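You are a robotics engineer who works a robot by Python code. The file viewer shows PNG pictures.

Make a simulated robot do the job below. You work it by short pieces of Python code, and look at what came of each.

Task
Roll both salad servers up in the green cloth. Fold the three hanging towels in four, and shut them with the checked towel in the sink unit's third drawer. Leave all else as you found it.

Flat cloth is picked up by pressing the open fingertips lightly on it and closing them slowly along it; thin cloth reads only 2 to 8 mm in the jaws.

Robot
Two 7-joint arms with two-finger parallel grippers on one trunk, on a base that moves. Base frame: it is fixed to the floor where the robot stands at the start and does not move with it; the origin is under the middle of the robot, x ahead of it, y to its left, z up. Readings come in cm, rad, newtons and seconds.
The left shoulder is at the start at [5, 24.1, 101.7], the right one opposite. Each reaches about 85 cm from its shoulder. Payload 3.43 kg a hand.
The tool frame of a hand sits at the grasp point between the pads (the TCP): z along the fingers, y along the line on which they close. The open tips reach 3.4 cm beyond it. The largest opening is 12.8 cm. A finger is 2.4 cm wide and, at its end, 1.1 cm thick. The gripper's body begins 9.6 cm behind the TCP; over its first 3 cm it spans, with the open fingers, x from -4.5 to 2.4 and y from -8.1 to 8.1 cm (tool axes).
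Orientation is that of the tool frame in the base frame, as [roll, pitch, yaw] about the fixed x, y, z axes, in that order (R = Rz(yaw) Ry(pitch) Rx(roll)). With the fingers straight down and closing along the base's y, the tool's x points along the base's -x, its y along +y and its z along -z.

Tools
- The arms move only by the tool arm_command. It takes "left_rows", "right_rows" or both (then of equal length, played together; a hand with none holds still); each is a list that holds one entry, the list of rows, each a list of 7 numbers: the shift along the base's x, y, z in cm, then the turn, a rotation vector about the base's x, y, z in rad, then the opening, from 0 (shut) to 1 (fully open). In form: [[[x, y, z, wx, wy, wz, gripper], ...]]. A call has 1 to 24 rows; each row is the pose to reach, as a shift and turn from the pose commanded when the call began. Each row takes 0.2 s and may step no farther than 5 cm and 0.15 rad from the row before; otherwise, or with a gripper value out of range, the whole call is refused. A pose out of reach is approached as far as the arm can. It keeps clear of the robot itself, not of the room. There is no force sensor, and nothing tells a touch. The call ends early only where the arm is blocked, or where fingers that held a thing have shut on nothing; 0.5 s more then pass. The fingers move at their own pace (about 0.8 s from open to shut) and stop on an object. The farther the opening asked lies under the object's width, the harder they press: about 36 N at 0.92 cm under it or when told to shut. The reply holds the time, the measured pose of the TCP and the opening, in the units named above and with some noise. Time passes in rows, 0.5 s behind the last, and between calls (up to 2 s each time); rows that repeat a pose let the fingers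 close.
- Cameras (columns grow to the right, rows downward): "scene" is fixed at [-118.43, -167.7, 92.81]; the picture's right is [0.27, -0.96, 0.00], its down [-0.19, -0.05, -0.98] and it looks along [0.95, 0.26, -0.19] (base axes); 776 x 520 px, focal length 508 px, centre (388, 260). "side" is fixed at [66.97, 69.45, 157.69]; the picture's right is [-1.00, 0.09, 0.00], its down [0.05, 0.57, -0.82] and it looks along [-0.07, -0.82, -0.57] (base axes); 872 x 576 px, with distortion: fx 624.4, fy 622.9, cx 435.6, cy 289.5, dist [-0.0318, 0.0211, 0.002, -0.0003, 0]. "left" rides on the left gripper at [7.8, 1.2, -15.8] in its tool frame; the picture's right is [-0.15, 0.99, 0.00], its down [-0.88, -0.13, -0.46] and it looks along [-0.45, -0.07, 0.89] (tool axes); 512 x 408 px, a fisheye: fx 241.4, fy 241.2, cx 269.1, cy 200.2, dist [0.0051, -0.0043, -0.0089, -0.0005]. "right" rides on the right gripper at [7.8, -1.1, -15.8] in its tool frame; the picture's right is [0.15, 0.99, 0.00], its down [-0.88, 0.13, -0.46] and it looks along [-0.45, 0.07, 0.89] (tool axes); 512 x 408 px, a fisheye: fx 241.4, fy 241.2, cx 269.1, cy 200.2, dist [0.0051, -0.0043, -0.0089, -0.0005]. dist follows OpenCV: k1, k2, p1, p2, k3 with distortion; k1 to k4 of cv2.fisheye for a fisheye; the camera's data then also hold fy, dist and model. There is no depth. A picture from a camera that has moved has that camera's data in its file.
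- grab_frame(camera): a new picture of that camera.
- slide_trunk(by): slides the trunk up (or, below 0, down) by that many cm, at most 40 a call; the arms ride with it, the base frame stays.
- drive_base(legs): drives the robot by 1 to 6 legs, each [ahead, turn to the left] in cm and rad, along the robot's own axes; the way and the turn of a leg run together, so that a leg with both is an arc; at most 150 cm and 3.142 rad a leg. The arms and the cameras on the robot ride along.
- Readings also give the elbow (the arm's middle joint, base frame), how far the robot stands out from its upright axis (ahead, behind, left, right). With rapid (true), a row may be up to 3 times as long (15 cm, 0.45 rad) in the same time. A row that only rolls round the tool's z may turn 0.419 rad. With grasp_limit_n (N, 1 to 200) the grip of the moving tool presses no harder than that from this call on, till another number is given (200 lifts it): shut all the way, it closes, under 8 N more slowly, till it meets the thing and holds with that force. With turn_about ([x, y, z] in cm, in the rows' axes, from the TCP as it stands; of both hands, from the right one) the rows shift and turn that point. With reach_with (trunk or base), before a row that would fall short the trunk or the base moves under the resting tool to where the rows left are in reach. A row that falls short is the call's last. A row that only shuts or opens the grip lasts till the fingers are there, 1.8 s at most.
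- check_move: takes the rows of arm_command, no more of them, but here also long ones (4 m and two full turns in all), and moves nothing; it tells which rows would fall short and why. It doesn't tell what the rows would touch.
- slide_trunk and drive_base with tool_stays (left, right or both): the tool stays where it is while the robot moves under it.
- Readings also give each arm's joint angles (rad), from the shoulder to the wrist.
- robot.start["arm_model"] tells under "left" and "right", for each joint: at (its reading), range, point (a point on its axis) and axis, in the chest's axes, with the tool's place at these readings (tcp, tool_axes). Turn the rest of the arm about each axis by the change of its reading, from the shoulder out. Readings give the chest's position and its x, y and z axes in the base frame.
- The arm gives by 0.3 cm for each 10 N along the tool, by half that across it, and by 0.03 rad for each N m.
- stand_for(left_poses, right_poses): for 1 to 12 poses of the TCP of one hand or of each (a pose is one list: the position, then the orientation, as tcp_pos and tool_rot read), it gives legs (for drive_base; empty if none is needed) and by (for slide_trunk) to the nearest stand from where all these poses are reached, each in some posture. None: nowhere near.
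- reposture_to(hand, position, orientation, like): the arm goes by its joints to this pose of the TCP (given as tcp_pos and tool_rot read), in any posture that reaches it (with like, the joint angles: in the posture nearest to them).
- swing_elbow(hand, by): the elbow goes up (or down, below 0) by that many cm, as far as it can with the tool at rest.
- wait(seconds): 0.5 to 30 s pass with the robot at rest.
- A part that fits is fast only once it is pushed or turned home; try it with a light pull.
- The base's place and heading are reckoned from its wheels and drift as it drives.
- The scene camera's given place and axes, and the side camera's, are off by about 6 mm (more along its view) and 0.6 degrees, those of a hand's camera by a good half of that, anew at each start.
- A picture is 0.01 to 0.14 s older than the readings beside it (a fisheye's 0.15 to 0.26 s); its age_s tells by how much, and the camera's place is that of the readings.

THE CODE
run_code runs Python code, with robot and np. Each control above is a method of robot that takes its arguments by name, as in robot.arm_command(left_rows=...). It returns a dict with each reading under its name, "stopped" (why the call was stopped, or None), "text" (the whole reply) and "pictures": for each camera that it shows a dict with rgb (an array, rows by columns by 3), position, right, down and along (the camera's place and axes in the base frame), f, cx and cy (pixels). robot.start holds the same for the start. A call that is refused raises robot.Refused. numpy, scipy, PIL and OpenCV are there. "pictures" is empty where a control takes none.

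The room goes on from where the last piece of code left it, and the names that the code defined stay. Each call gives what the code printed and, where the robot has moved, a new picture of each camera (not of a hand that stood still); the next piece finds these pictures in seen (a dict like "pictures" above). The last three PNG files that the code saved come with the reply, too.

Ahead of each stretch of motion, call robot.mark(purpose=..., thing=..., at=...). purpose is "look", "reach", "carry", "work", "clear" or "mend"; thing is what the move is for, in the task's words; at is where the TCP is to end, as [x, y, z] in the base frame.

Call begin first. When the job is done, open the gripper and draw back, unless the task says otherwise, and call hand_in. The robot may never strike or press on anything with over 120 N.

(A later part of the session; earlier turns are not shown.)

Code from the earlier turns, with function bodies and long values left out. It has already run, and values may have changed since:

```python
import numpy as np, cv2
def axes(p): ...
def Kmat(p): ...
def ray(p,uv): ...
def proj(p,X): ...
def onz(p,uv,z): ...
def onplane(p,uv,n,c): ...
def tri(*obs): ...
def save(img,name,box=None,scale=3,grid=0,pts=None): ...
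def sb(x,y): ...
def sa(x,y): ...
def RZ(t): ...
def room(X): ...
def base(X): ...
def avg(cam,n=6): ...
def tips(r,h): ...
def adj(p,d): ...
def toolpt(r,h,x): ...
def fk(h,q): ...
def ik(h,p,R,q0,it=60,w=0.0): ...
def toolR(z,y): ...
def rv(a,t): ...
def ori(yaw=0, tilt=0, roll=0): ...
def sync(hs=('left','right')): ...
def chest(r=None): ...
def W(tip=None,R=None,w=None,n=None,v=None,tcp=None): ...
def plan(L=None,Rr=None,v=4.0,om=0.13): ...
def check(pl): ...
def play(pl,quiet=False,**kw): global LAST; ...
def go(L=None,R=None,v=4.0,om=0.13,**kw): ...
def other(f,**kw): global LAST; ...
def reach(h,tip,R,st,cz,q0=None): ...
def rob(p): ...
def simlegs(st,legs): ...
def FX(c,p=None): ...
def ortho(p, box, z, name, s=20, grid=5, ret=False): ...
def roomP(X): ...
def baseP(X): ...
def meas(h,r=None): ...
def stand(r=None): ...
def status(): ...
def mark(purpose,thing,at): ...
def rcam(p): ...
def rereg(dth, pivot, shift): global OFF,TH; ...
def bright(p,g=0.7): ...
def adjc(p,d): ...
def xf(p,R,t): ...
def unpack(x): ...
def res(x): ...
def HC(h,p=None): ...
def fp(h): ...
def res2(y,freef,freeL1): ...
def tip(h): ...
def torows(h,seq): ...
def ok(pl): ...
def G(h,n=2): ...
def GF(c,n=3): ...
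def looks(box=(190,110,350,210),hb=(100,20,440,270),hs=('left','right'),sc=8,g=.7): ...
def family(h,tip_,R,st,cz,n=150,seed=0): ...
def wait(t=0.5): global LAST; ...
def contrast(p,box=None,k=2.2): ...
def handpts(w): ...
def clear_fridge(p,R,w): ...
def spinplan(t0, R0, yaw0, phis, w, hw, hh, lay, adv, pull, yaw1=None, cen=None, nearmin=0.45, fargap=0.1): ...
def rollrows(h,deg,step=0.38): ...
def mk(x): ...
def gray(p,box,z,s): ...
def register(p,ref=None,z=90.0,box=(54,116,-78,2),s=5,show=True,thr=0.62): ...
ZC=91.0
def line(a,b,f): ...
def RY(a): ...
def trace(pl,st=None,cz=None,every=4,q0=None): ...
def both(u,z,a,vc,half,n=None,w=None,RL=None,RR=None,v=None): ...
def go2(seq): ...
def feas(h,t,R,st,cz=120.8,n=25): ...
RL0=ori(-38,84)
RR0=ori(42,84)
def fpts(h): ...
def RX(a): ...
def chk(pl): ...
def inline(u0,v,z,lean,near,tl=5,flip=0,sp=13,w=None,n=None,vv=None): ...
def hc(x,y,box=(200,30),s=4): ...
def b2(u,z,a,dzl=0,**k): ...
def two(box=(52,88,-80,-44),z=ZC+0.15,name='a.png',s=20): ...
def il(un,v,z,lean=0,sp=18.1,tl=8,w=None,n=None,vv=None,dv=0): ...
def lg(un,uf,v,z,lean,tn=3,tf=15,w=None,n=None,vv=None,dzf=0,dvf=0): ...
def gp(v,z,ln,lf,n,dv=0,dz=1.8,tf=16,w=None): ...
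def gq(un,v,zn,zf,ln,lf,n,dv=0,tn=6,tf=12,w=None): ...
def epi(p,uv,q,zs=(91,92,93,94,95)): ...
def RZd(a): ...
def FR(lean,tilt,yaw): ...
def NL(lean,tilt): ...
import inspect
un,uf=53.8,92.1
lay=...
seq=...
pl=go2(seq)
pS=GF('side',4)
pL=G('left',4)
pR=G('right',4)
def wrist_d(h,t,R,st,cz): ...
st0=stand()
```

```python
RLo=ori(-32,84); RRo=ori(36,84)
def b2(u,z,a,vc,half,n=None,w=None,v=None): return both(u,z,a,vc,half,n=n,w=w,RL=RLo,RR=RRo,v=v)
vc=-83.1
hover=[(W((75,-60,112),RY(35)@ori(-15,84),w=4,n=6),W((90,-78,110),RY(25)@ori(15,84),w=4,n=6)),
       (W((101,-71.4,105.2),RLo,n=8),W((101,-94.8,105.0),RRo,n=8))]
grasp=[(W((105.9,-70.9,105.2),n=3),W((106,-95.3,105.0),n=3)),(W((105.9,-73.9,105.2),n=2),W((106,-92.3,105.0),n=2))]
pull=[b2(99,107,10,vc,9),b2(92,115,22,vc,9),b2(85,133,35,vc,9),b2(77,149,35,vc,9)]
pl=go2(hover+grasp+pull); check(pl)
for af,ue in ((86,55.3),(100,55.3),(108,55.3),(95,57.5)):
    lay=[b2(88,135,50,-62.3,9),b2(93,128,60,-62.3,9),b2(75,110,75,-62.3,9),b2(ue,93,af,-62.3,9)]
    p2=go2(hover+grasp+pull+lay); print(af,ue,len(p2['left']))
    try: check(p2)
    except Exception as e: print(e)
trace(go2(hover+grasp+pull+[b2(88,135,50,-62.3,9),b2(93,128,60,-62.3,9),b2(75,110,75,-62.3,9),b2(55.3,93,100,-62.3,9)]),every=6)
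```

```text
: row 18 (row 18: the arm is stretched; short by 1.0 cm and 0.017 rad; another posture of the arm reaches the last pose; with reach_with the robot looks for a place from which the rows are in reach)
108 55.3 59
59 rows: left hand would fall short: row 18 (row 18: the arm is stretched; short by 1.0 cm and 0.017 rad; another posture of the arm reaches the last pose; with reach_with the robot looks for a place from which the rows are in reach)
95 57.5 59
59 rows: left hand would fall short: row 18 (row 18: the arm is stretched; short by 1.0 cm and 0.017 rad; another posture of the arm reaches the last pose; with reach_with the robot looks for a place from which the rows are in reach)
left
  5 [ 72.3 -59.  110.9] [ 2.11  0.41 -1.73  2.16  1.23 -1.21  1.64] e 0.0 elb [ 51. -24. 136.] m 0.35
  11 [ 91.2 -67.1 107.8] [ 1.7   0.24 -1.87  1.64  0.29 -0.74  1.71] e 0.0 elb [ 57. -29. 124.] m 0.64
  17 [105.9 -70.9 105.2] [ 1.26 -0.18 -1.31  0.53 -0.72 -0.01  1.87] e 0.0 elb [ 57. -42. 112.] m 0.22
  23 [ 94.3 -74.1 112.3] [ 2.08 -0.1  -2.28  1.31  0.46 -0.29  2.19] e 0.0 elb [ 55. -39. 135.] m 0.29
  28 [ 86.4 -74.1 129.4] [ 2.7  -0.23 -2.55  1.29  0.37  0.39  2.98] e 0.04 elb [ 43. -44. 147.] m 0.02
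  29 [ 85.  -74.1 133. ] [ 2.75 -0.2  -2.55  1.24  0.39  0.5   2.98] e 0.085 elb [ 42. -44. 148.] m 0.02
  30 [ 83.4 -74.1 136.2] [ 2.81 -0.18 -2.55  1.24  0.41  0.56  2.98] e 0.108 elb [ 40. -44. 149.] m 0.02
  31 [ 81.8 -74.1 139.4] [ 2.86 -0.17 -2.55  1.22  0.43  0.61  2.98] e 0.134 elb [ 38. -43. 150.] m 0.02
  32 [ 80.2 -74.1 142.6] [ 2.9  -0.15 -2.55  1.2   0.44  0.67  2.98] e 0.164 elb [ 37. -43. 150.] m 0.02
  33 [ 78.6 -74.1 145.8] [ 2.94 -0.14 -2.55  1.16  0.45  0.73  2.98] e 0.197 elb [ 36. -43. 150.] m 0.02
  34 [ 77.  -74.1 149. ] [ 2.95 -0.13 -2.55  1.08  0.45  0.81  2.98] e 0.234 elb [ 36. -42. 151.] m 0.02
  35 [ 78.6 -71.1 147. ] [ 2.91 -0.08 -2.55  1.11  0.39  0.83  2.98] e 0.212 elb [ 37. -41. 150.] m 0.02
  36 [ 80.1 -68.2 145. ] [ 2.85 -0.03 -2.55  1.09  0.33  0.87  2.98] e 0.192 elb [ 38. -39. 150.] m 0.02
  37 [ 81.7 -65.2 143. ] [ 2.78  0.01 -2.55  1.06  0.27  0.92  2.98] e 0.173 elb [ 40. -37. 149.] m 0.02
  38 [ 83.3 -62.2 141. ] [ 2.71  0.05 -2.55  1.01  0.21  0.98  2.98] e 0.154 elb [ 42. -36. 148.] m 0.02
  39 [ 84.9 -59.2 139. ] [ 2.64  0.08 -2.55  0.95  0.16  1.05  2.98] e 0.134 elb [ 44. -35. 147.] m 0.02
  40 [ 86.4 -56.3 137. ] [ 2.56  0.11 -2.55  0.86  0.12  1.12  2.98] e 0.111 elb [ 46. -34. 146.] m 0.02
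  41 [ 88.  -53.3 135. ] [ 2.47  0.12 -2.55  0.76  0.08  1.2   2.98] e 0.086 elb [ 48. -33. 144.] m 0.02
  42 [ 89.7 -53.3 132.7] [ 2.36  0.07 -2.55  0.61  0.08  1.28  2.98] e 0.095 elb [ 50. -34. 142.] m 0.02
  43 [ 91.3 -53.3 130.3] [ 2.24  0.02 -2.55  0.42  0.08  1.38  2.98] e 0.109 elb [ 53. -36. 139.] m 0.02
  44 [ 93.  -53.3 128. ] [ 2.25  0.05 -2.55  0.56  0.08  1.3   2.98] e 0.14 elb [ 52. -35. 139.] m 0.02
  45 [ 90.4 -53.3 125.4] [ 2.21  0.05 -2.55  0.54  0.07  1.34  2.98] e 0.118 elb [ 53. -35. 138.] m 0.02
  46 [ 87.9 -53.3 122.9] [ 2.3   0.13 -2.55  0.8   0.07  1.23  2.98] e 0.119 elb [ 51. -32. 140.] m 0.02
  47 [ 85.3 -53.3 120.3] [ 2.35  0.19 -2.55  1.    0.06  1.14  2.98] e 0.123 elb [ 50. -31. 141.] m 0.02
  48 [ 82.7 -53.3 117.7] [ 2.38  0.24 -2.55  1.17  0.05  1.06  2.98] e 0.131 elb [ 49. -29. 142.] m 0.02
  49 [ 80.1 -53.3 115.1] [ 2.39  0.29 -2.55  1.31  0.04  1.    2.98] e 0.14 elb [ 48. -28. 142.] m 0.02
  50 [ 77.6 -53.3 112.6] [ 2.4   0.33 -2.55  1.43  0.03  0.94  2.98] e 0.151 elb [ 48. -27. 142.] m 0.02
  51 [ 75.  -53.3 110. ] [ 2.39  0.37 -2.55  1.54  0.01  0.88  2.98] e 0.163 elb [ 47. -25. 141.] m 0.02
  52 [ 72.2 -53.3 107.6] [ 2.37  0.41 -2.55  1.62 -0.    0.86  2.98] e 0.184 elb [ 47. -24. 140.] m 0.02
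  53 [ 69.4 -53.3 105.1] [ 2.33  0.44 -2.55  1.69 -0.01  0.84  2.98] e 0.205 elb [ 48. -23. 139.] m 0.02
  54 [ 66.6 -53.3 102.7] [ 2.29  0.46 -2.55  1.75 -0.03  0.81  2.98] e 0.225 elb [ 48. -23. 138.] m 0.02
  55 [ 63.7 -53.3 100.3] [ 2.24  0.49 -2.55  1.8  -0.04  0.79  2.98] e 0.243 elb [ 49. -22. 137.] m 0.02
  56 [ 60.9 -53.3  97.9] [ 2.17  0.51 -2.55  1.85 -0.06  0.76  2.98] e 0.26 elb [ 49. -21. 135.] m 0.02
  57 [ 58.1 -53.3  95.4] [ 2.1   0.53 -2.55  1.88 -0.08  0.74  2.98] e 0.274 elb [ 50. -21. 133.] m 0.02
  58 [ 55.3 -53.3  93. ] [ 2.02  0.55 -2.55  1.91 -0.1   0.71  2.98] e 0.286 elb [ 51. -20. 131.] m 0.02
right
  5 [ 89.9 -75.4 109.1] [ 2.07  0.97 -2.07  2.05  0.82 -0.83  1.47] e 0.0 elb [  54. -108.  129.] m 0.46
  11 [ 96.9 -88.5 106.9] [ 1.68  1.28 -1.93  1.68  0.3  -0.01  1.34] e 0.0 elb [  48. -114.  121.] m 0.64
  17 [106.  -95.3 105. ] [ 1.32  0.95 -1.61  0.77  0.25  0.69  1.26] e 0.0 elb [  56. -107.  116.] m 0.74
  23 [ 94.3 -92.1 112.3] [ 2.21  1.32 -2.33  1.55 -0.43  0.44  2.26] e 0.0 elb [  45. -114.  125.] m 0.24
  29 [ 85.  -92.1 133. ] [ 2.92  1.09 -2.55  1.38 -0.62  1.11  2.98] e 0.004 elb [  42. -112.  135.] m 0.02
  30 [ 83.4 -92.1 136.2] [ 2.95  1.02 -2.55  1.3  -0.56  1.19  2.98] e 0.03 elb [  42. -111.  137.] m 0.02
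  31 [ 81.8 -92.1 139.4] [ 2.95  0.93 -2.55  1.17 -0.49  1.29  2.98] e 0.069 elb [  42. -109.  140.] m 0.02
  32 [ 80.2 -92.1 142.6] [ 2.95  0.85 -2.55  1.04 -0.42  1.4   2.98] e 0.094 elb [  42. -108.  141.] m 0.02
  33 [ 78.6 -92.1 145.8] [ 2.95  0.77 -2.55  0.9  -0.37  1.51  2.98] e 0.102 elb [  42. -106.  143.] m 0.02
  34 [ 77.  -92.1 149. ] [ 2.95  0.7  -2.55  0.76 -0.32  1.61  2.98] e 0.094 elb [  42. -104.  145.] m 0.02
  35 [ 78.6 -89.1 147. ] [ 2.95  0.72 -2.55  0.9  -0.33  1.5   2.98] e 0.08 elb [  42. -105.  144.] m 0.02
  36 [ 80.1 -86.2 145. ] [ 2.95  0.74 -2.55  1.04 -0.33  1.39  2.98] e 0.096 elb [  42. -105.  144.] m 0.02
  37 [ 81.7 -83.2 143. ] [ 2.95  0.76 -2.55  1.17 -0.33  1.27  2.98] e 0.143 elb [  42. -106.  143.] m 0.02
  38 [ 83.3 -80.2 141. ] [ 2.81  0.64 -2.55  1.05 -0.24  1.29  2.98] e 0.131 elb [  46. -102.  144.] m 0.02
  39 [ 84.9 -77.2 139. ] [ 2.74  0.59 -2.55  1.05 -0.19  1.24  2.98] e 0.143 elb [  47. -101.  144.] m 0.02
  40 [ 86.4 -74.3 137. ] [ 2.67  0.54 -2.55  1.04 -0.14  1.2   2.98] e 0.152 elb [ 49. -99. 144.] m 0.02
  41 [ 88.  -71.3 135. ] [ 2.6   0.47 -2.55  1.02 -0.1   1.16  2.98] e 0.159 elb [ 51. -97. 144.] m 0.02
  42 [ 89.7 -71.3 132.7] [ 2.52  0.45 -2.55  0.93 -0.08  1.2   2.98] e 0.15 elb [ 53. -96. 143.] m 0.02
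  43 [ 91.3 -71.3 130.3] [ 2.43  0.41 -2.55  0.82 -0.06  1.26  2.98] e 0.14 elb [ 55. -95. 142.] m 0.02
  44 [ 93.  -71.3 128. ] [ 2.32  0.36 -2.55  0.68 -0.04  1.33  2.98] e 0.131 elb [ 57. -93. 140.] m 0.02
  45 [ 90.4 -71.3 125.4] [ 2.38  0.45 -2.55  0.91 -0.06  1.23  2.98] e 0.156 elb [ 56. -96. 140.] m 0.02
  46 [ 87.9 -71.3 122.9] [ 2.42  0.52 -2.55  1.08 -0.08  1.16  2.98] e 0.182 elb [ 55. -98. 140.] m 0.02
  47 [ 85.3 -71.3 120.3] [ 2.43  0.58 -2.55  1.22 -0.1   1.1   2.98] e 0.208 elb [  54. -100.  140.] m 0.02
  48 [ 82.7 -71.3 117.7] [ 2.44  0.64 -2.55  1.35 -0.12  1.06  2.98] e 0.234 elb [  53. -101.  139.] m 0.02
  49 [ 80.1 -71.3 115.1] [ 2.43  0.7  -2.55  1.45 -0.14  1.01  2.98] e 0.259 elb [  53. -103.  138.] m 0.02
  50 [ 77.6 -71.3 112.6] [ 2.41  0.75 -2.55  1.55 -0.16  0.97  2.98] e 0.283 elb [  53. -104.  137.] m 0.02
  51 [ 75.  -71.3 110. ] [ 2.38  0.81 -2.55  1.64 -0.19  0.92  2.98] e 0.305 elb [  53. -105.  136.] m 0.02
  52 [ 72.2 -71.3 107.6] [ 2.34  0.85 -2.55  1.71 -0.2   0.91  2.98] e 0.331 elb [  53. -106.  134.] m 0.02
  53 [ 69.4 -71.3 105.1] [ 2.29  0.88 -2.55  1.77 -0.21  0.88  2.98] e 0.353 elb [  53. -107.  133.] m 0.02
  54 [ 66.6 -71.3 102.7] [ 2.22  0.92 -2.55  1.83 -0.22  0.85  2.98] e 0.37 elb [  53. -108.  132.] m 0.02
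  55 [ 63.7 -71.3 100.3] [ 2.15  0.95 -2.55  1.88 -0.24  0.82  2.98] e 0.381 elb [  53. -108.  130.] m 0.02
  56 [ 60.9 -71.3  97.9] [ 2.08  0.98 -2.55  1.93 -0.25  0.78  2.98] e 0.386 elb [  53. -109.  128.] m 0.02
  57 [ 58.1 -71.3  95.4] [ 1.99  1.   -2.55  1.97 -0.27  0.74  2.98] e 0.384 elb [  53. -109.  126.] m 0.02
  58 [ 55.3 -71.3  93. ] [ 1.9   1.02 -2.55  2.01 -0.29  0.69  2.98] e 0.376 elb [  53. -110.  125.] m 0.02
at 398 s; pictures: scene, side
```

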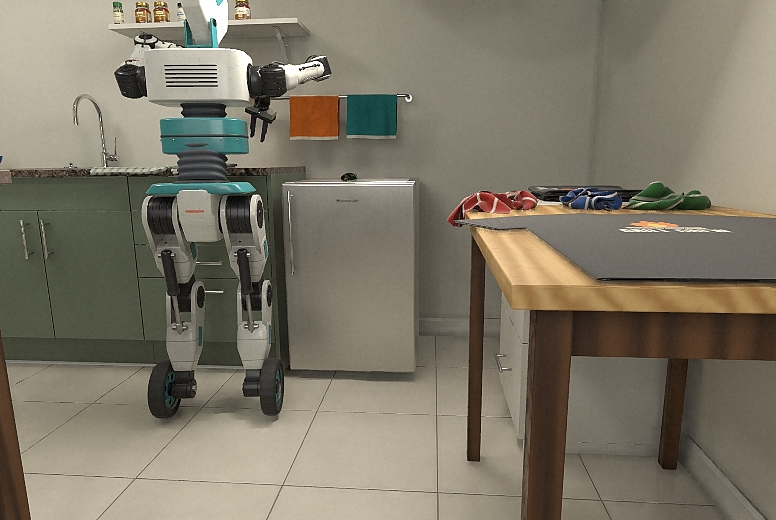

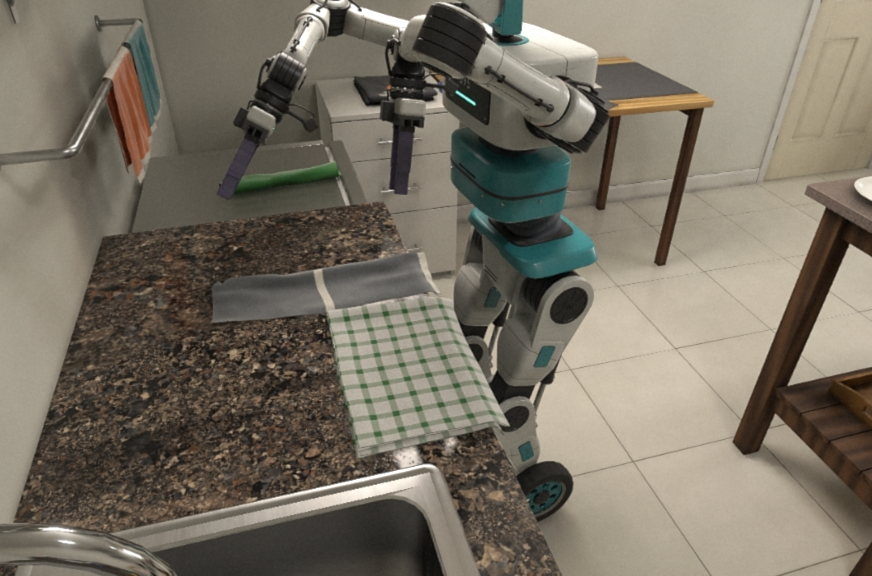

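```python
mark('reach','orange towel',(98,-71,105.5))
r=other(robot.drive_base,legs=[[0,-0.10]])
pL=G('left',3)
res=register(pL,z=ZC,box=(60,112,-76,-4)); res2=register(G('right',3),z=ZC,box=(60,114,-76,-4))
print(stand())
```

```text
left tip [ 56.82 -56.06 104.02] err [0. 0. 0.] rot err [0.0, 0.0, 0.0] w 3.96 q [ 2.14  0.2  -1.7   2.11  1.91 -1.57  1.68] elbow [ 56. -34. 137.]
right tip [ 88.96 -66.33 103.96] err [0. 0. 0.] rot err [0.0, 0.0, 0.0] w 4.03 q [ 1.91  0.52 -1.92  1.69  1.26 -0.84  1.62] elbow [  58. -100.  129.]
t 399.4 stand [24.992, -62.379, 0.025] chest z 120.82 out [65.0, 28.0, 34.0, 45.0] stopped None
n 188 143 centre [ 87.22 -21.36] shift [ 0.03 -0.24] rot -0.002 scale 1.003 dz -0.09
n 280 262 centre [ 97.76 -33.67] shift [-0.06 -0.24] rot 0.0008 scale 1.0032 dz -0.07
(np.float64(24.991807805322708), np.float64(-62.37917465966068), np.float64(0.024651167751626013))
at 399 s; pictures: scene, right, left, side
```

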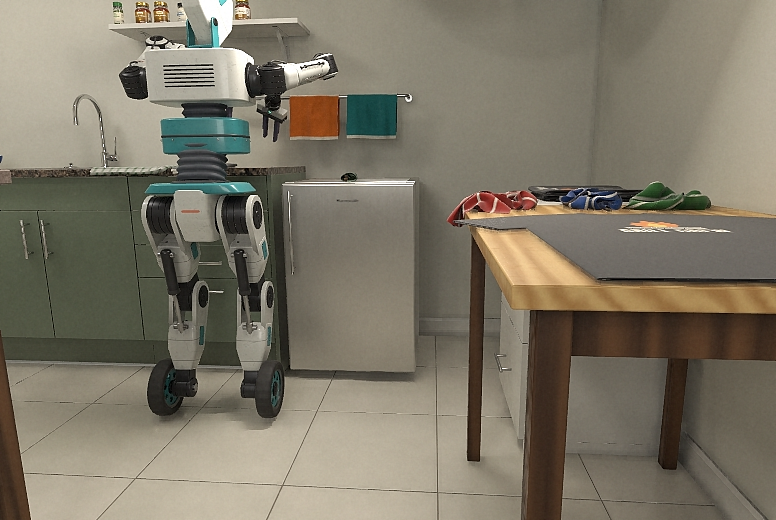

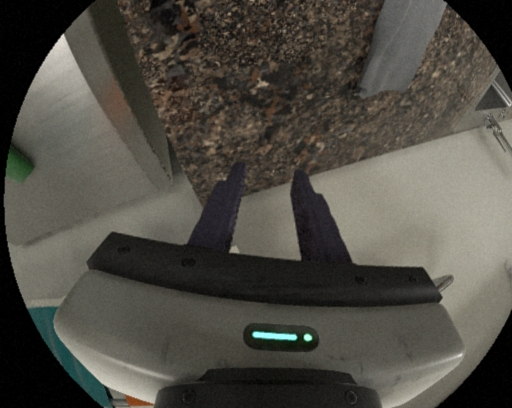

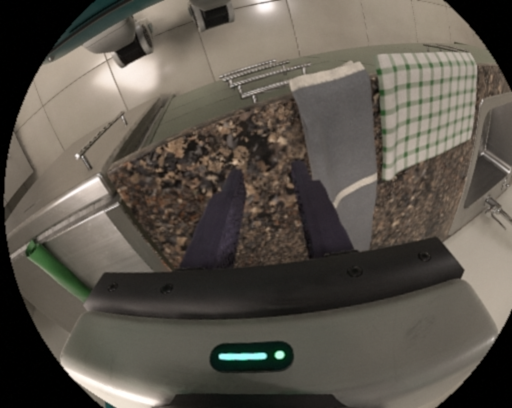

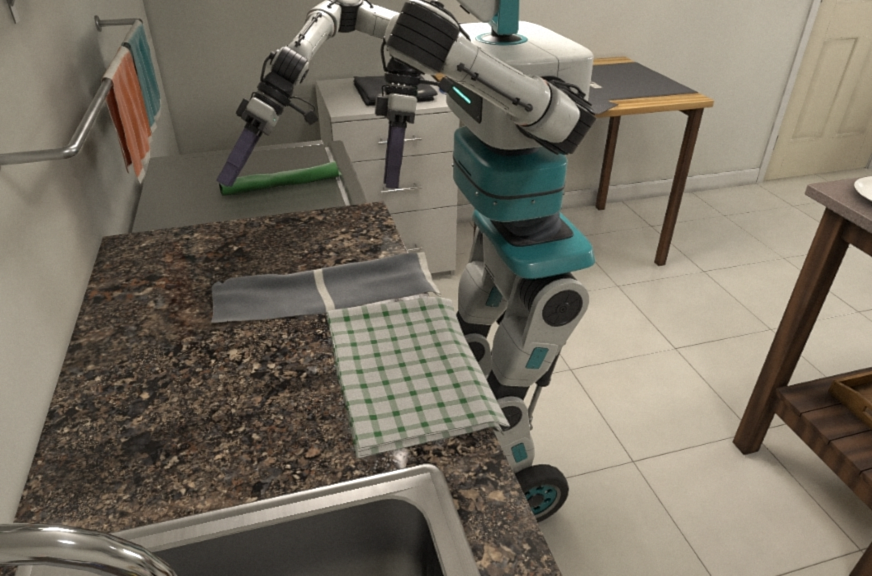

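```python
rereg(0.0,np.array([90.,-30.]),np.array([-0.02,-0.24]))
def chk(pl):
    import io,contextlib
    b=io.StringIO()
    with contextlib.redirect_stdout(b): check(pl)
    return b.getvalue().strip()[:230]
vc=-83.1
def mk(yl,yr):
    global RLo,RRo
    RLo=ori(-yl,84); RRo=ori(yr,84)
    hover=[(W((75,-62,110),RY(35)@ori(-15,84),w=4,n=6),W((91,-82,109),RY(22)@ori(15,84),w=4,n=6)),
       (W((101,-71.4,105.2),RLo,n=8),W((101,-94.8,105.0),RRo,n=8))]
    grasp=[(W((105.9,-70.9,105.2),n=3),W((106,-95.3,105.0),n=3)),(W((105.9,-73.9,105.2),n=2),W((106,-92.3,105.0),n=2))]
    pull=[b2(99,107,10,vc,9),b2(92,115,22,vc,9),b2(85,133,35,vc,9),b2(77,149,35,vc,9)]
    return hover,grasp,pull
for yl,yr in ((32,30),(28,28),(34,25)):
    hover,grasp,pull=mk(yl,yr)
    for af,ue in ((86,55.3),(100,55.3)):
        lay=[b2(88,135,50,-62.3,9),b2(93,128,60,-62.3,9),b2(75,110,75,-62.3,9),b2(ue,93,af,-62.3,9)]
        print(yl,yr,af,ue,chk(go2(hover+grasp+pull+lay)))
```

```text
32 30 86 55.3 59 rows: every row is in reach
32 30 100 55.3 59 rows: every row is in reach
28 28 86 55.3 59 rows: every row is in reach
28 28 100 55.3 59 rows: every row is in reach
34 25 86 55.3 59 rows: every row is in reach
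34 25 100 55.3 59 rows: every row is in reach
at 399 s; pictures: scene, side
```

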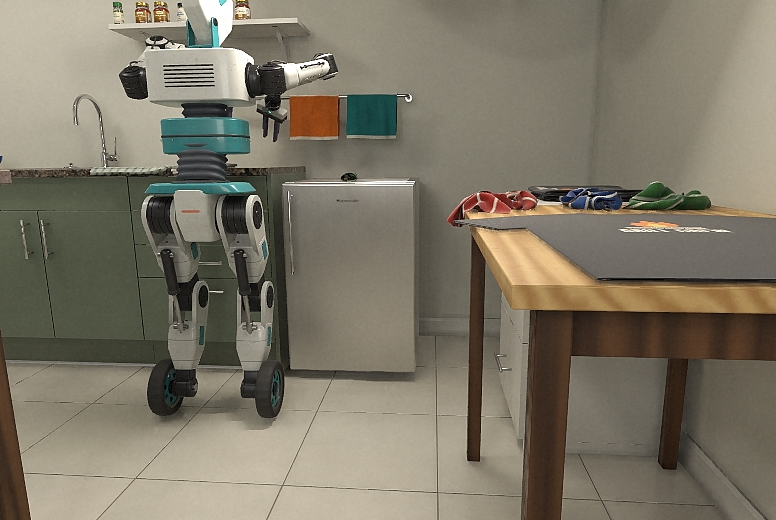

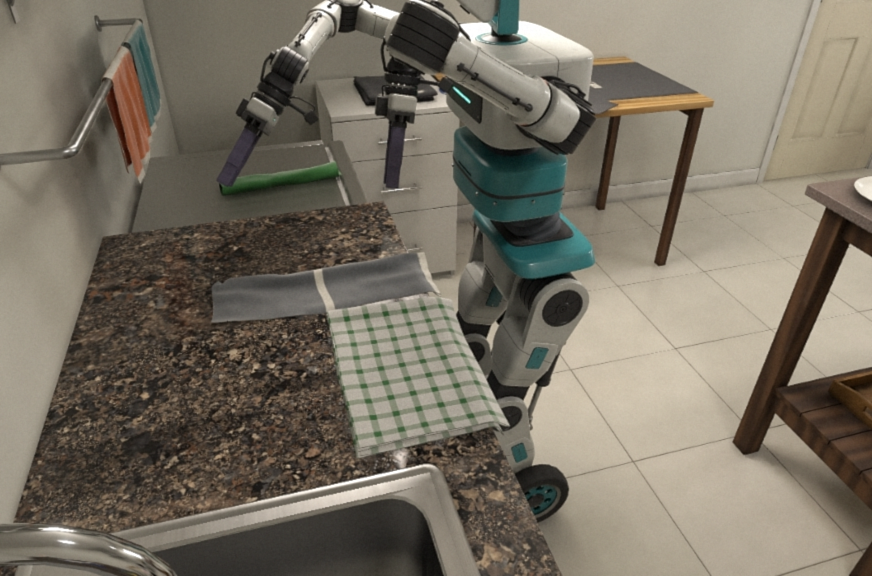

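```python
best=None
for yl,yr in ((38,36),(38,33),(36,33),(35,31),(32,30)):
    hover,grasp,pull=mk(yl,yr)
    lay=[b2(88,135,50,-62.3,9),b2(93,128,60,-62.3,9),b2(75,110,75,-62.3,9),b2(55.3,93,90,-62.3,9)]
    g2=[(W((106.4,-70.7,105.2),n=3),W((106.5,-95.5,105.0),n=3)),grasp[1]]
    s=chk(go2(hover+g2+pull+lay)); print(yl,yr,s)
    if 'every row' in s: best=(yl,yr); break
hover,grasp,pull=mk(*best)
hover[0]=(W((75,-62,110),RY(35)@ori(-15,84),w=4.4,n=6),W((91,-82,109),RY(22)@ori(15,84),w=4.4,n=6))
pl=go2(hover+[(W(n=1),W(n=1))]); check(pl)
mark('reach','orange towel',(98,-69.4,105.5))
r=play(pl)
pL=G('left',4); pR=G('right',4)
save(bright(pL,.7),'l.png',(60,40,420,260),4,10); save(bright(pR,.7),'r.png',(120,40,480,260),4,10)
```

```text
38 36 59 rows: left hand would fall short: row 13, 14, 15, 16, 17, 18, 19, 20, 21, 22, 23, 24 (row 13: joint 3, 7 at its end (1 is at the shoulder); short by 2.6 cm and 0.017 rad; another posture of the arm reaches the last pose; with r
38 33 59 rows: left hand would fall short: row 13, 14, 15, 16, 17, 18, 19, 20, 21, 22, 23, 24 (row 13: joint 3, 7 at its end (1 is at the shoulder); short by 2.6 cm and 0.017 rad; another posture of the arm reaches the last pose; with r
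36 33 59 rows: every row is in reach
16 rows: every row is in reach
left tip [101.03 -71.43 105.15] err [ 0.03 -0.03 -0.04] rot err [0.001, 0.003, -0.0] w 4.25 q [ 1.36  0.2  -1.65  1.12 -0.42 -0.29  1.9 ] elbow [ 60. -34. 114.]
right tip [101.   -94.82 104.96] err [ 0.   -0.02 -0.03] rot err [-0.003, 0.002, -0.0] w 4.34 q [ 1.27  1.   -1.51  1.1   0.2   0.45  1.23] elbow [  49. -111.  115.]
t 403.0 stand [24.972, -62.619, 0.025] chest z 120.69 out [78.0, 28.0, 35.0, 55.0] stopped None
at 403 s; pictures: scene, right, left, side, l.png, r.png
```

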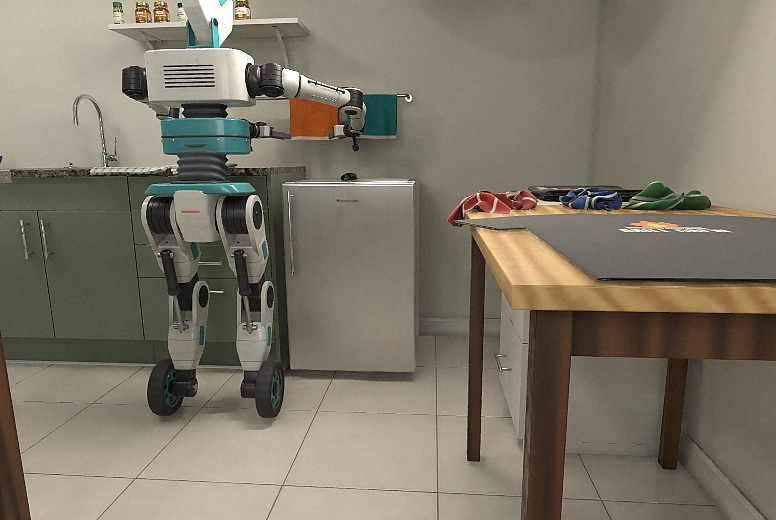

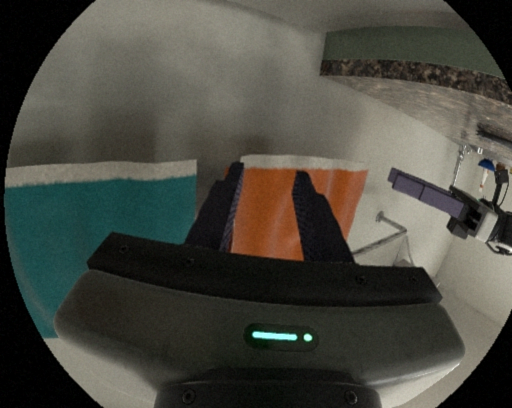

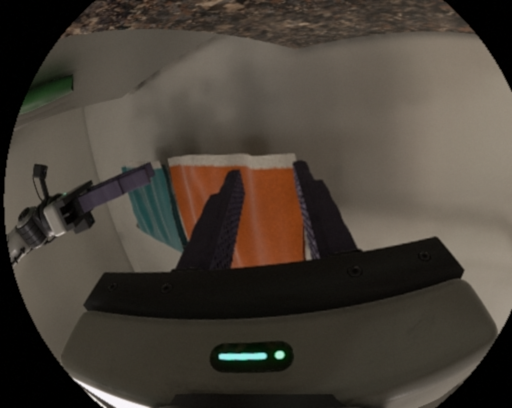

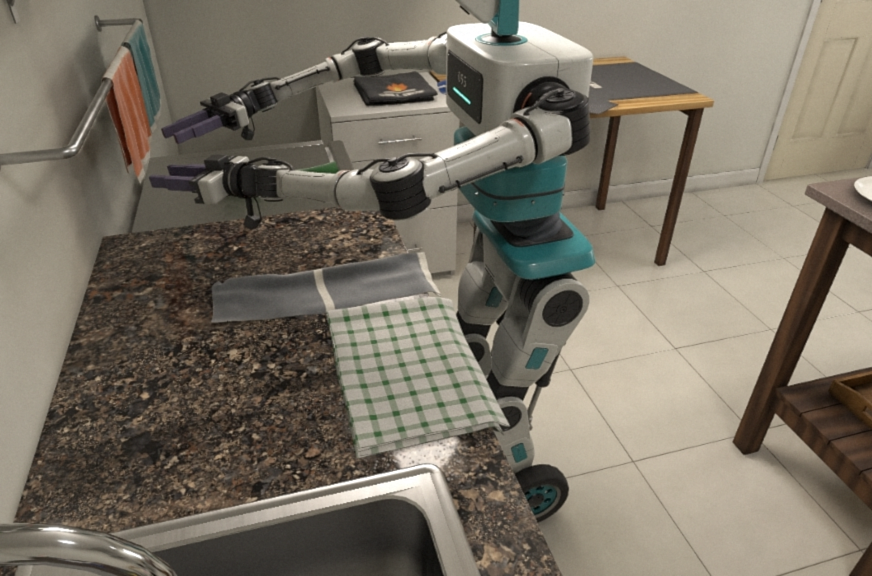

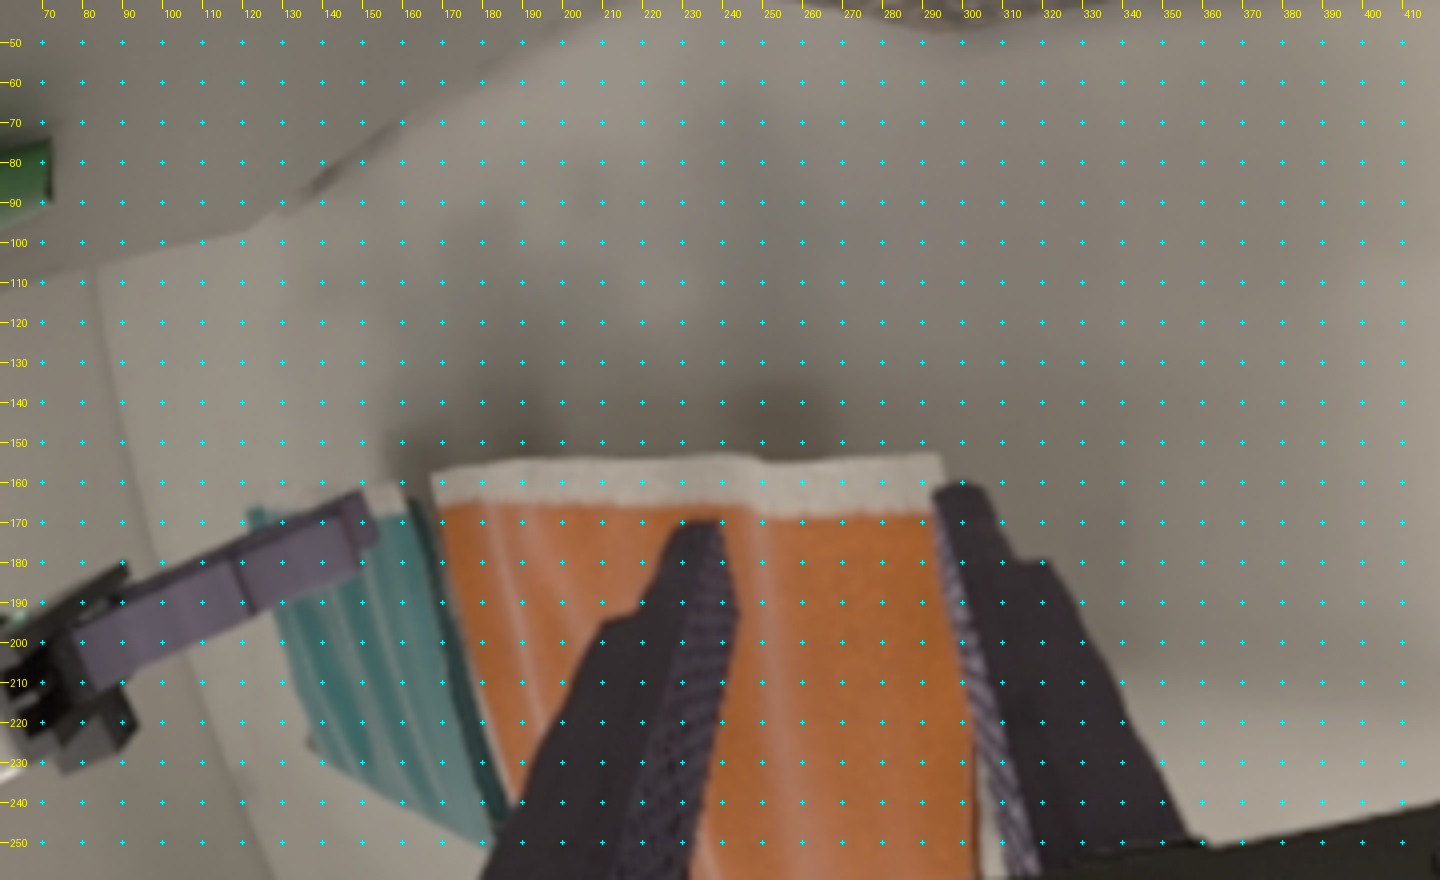

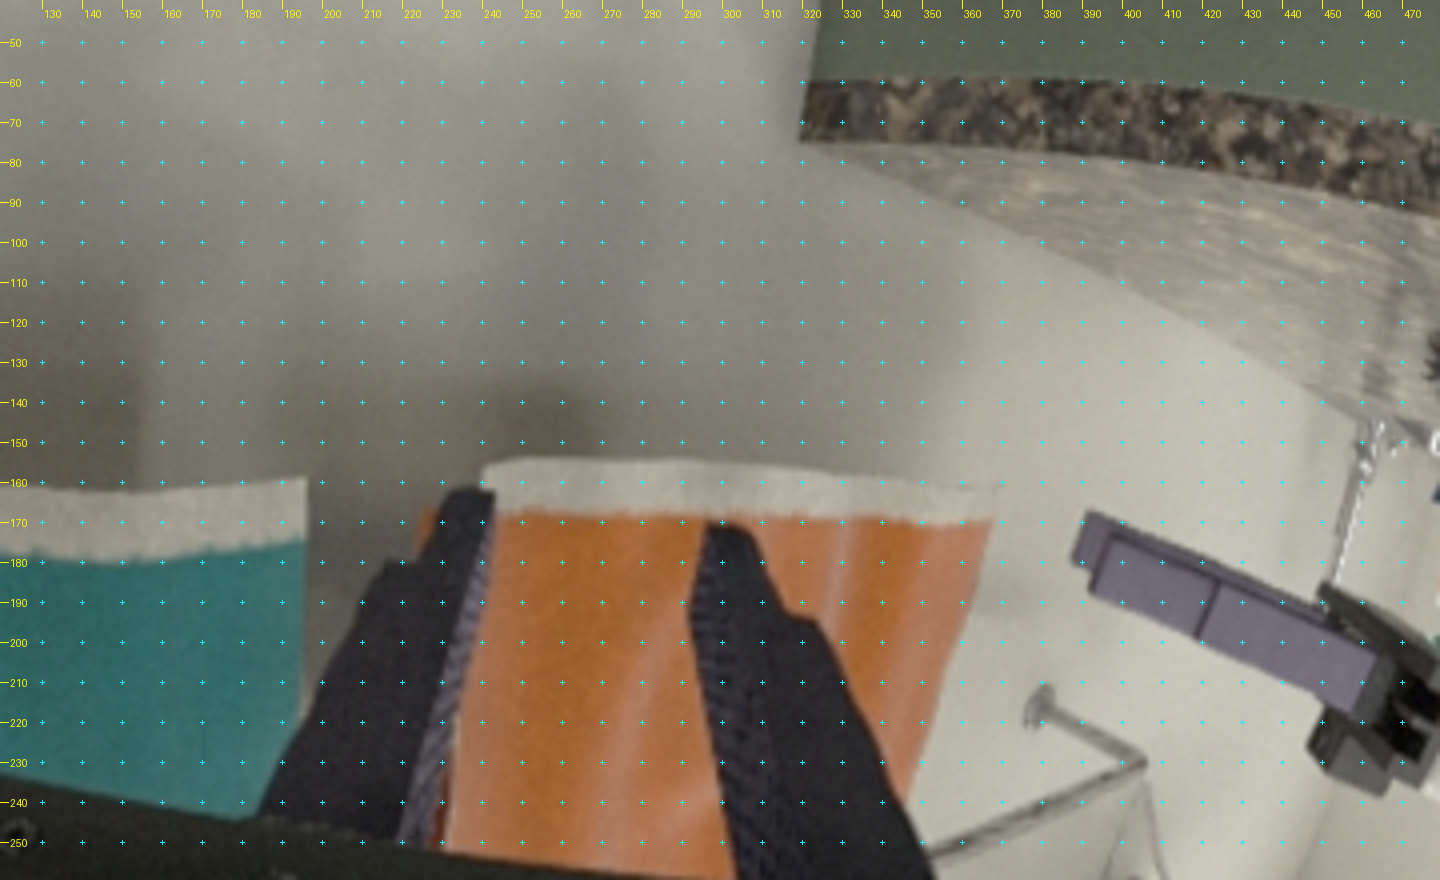

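```python
cl=tri((pL,(294.3,152.7)),(pR,(369,161))); cr=tri((pL,(167.2,157.7)),(pR,(240,155.8)))
print('left',cl,'right',cr,'teal',tri((pL,(159,160)),(pR,(196,158.8))))
print('back right corner on planes',[np.round(onplane(pR,(225,166),0,u),2) for u in (107,107.5,108)] if True else '')
```

```text
left (array([105.71, -71.44, 104.12]), [0.02, 0.02]) right (array([105.19, -95.51, 104.05]), [0.05, 0.05]) teal (array([105.69, -99.83, 104.46]), [0.07, 0.07])
Traceback (most recent call last):
  File "code165", line 3, in <module>
    print('back right corner on planes',[np.round(onplane(pR,(225,166),0,u),2) for u in (107,107.5,108)] if True else '')
                                                  ~~~~~~~^^^^^^^^^^^^^^^^^^
ValueError: matmul: Input operand 1 does not have enough dimensions (has 0, gufunc core with signature (n?,k),(k,m?)->(n?,m?) requires 1)
at 403 s; pictures: none, as the robot has not moved
```

```python
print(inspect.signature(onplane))
d=ray(pR,(225,166)); d=np.array(d).ravel() if not isinstance(d,tuple) else d
print(d)
o=np.array(pR['position']); dd=np.array(d[-3:]) if not isinstance(d,tuple) else np.array(d[1])
for v in (-95.0,-95.5,-96): print(np.round(o+dd*(v-o[1])/dd[1],2))
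pS=GF('side',4); save(bright(pS,.7),'s.png',(100,120,170,200),12,10)
```

```text
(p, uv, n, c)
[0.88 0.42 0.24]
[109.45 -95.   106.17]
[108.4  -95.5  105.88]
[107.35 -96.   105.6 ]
at 403 s; pictures: s.png
```

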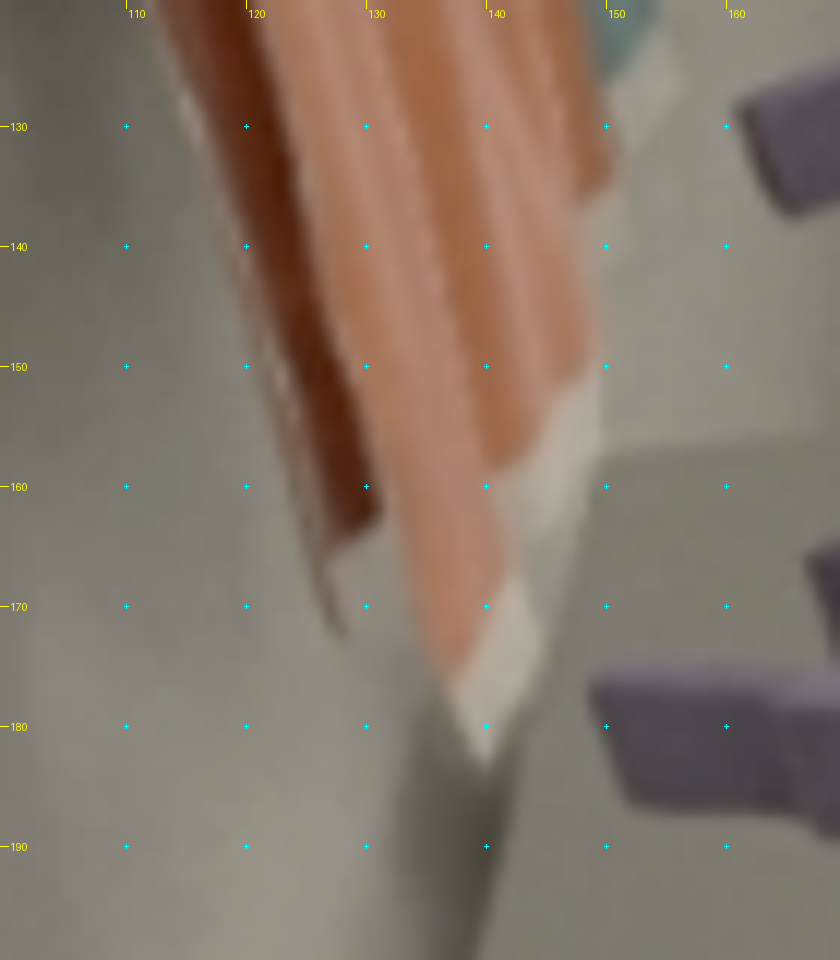

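```python
g=[(W((106.05,-71.9,105.2),n=3),W((105.55,-94.9,105.15),n=3)),(W((106.05,-74.4,105.2),n=2),W((105.55,-92.5,105.15),n=2)),(W(w=0,n=5),W(w=0,n=5)),(W(n=1),W(n=1))]
pl=go2(g); check(pl)
mark('reach','orange towel',(103.3,-72.4,105.5))
r=play(pl)
looks(box=(90,40,250,220),hb=(120,60,420,270),sc=5)
```

```text
11 rows: every row is in reach
left tip [106.04 -74.42 105.22] err [-0.01 -0.02  0.02] rot err [0.0, 0.002, -0.0] w 1.01 q [ 1.28 -0.07 -1.36  0.61 -0.62 -0.02  1.84] elbow [ 59. -42. 112.]
right tip [105.5  -92.56 105.22] err [-0.05 -0.05  0.08] rot err [-0.005, 0.003, -0.004] w 0.19 q [ 1.32  0.81 -1.54  0.86  0.16  0.5   1.29] elbow [  54. -107.  115.]
t 406.6 stand [24.97, -62.629, 0.025] chest z 120.69 out [81.0, 28.0, 30.0, 51.0] stopped None
at 407 s; pictures: scene, right, left, side, h.png, s.png
```

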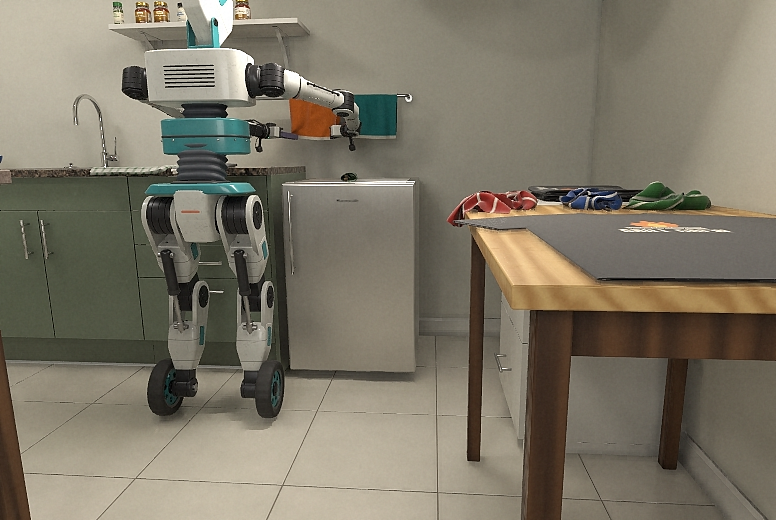

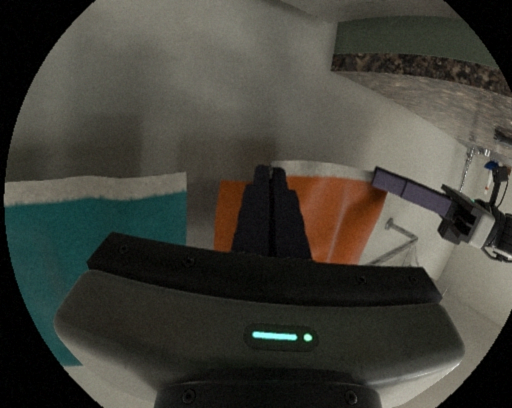

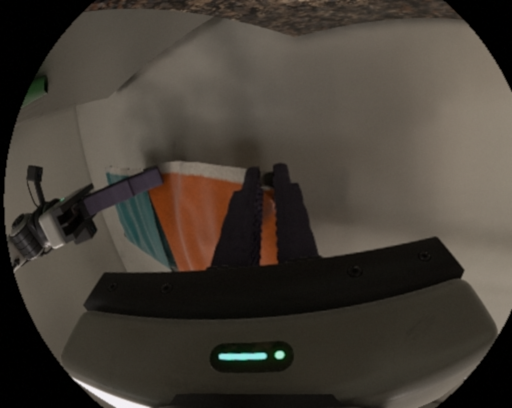

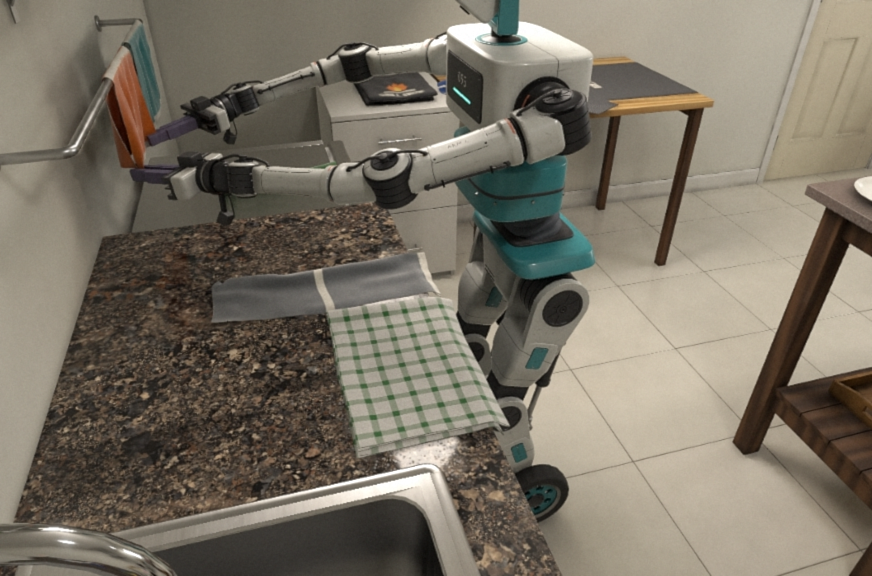

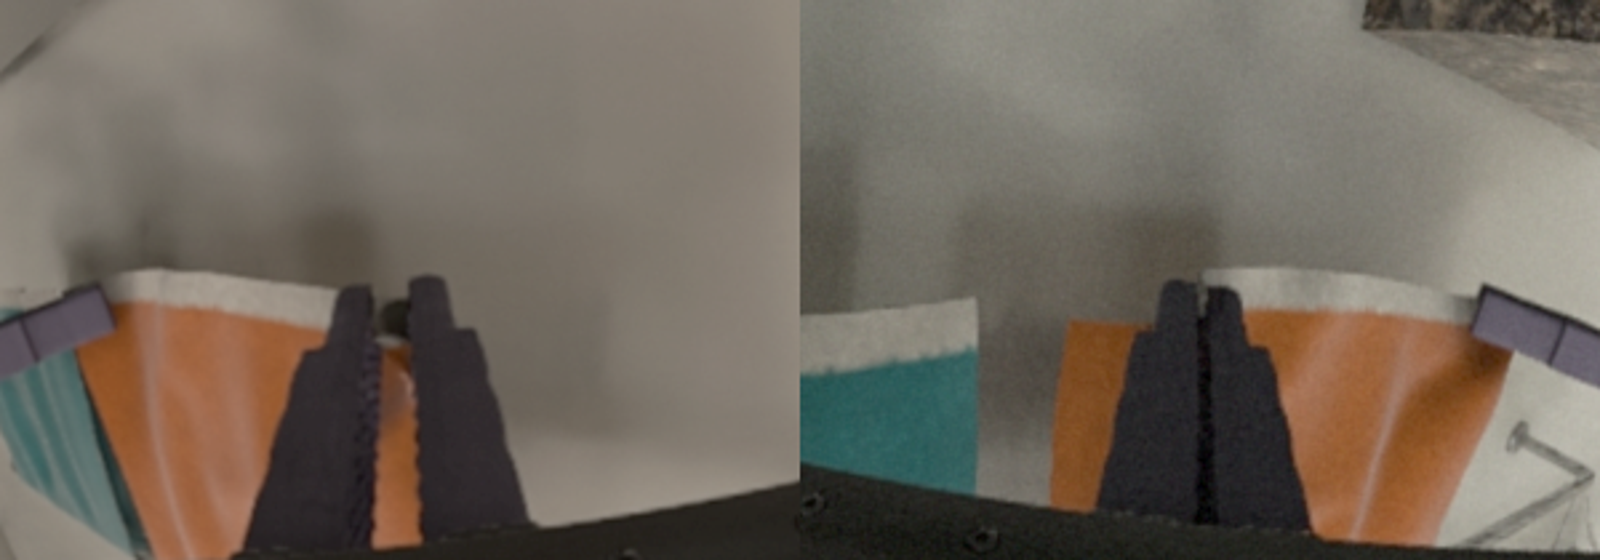

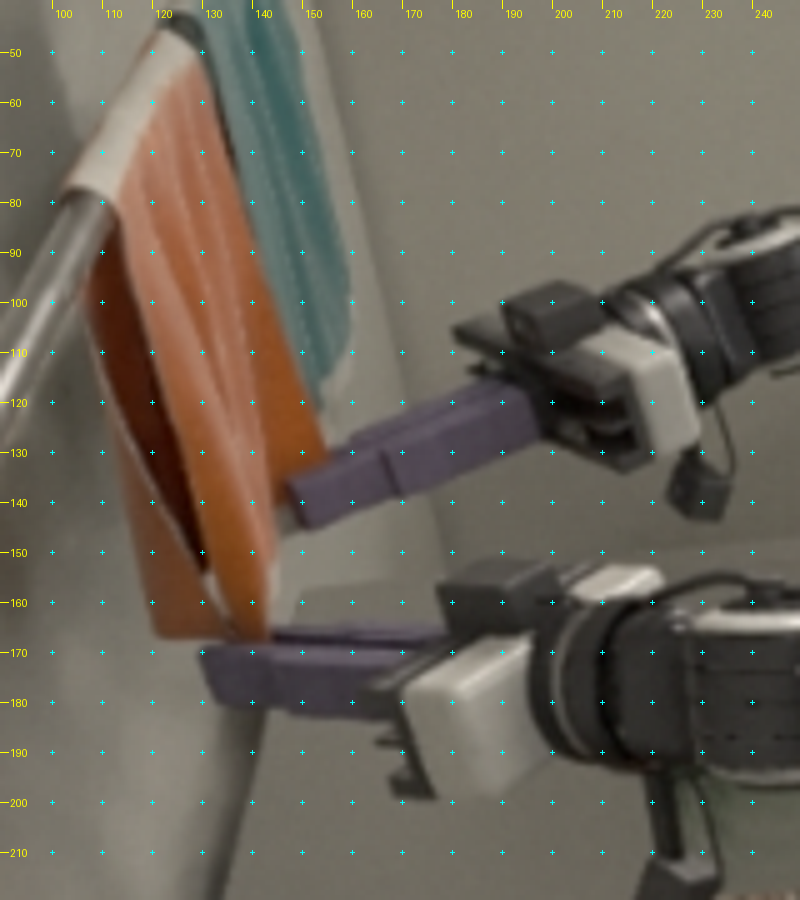

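```python
pL=G('left',5); pR=G('right',5); pS=GF('side',5)
save(bright(pL,.55),'l.png',(215,130,335,270),8,10); save(bright(pR,.6),'r.png',(300,140,440,270),8,10); save(bright(pS,.6),'s.png',(100,110,170,200),12,10)
print(robot.grab_frame(camera='left').get('left_grip_width'))
```

```text
None
at 407 s; pictures: l.png, r.png, s.png
```

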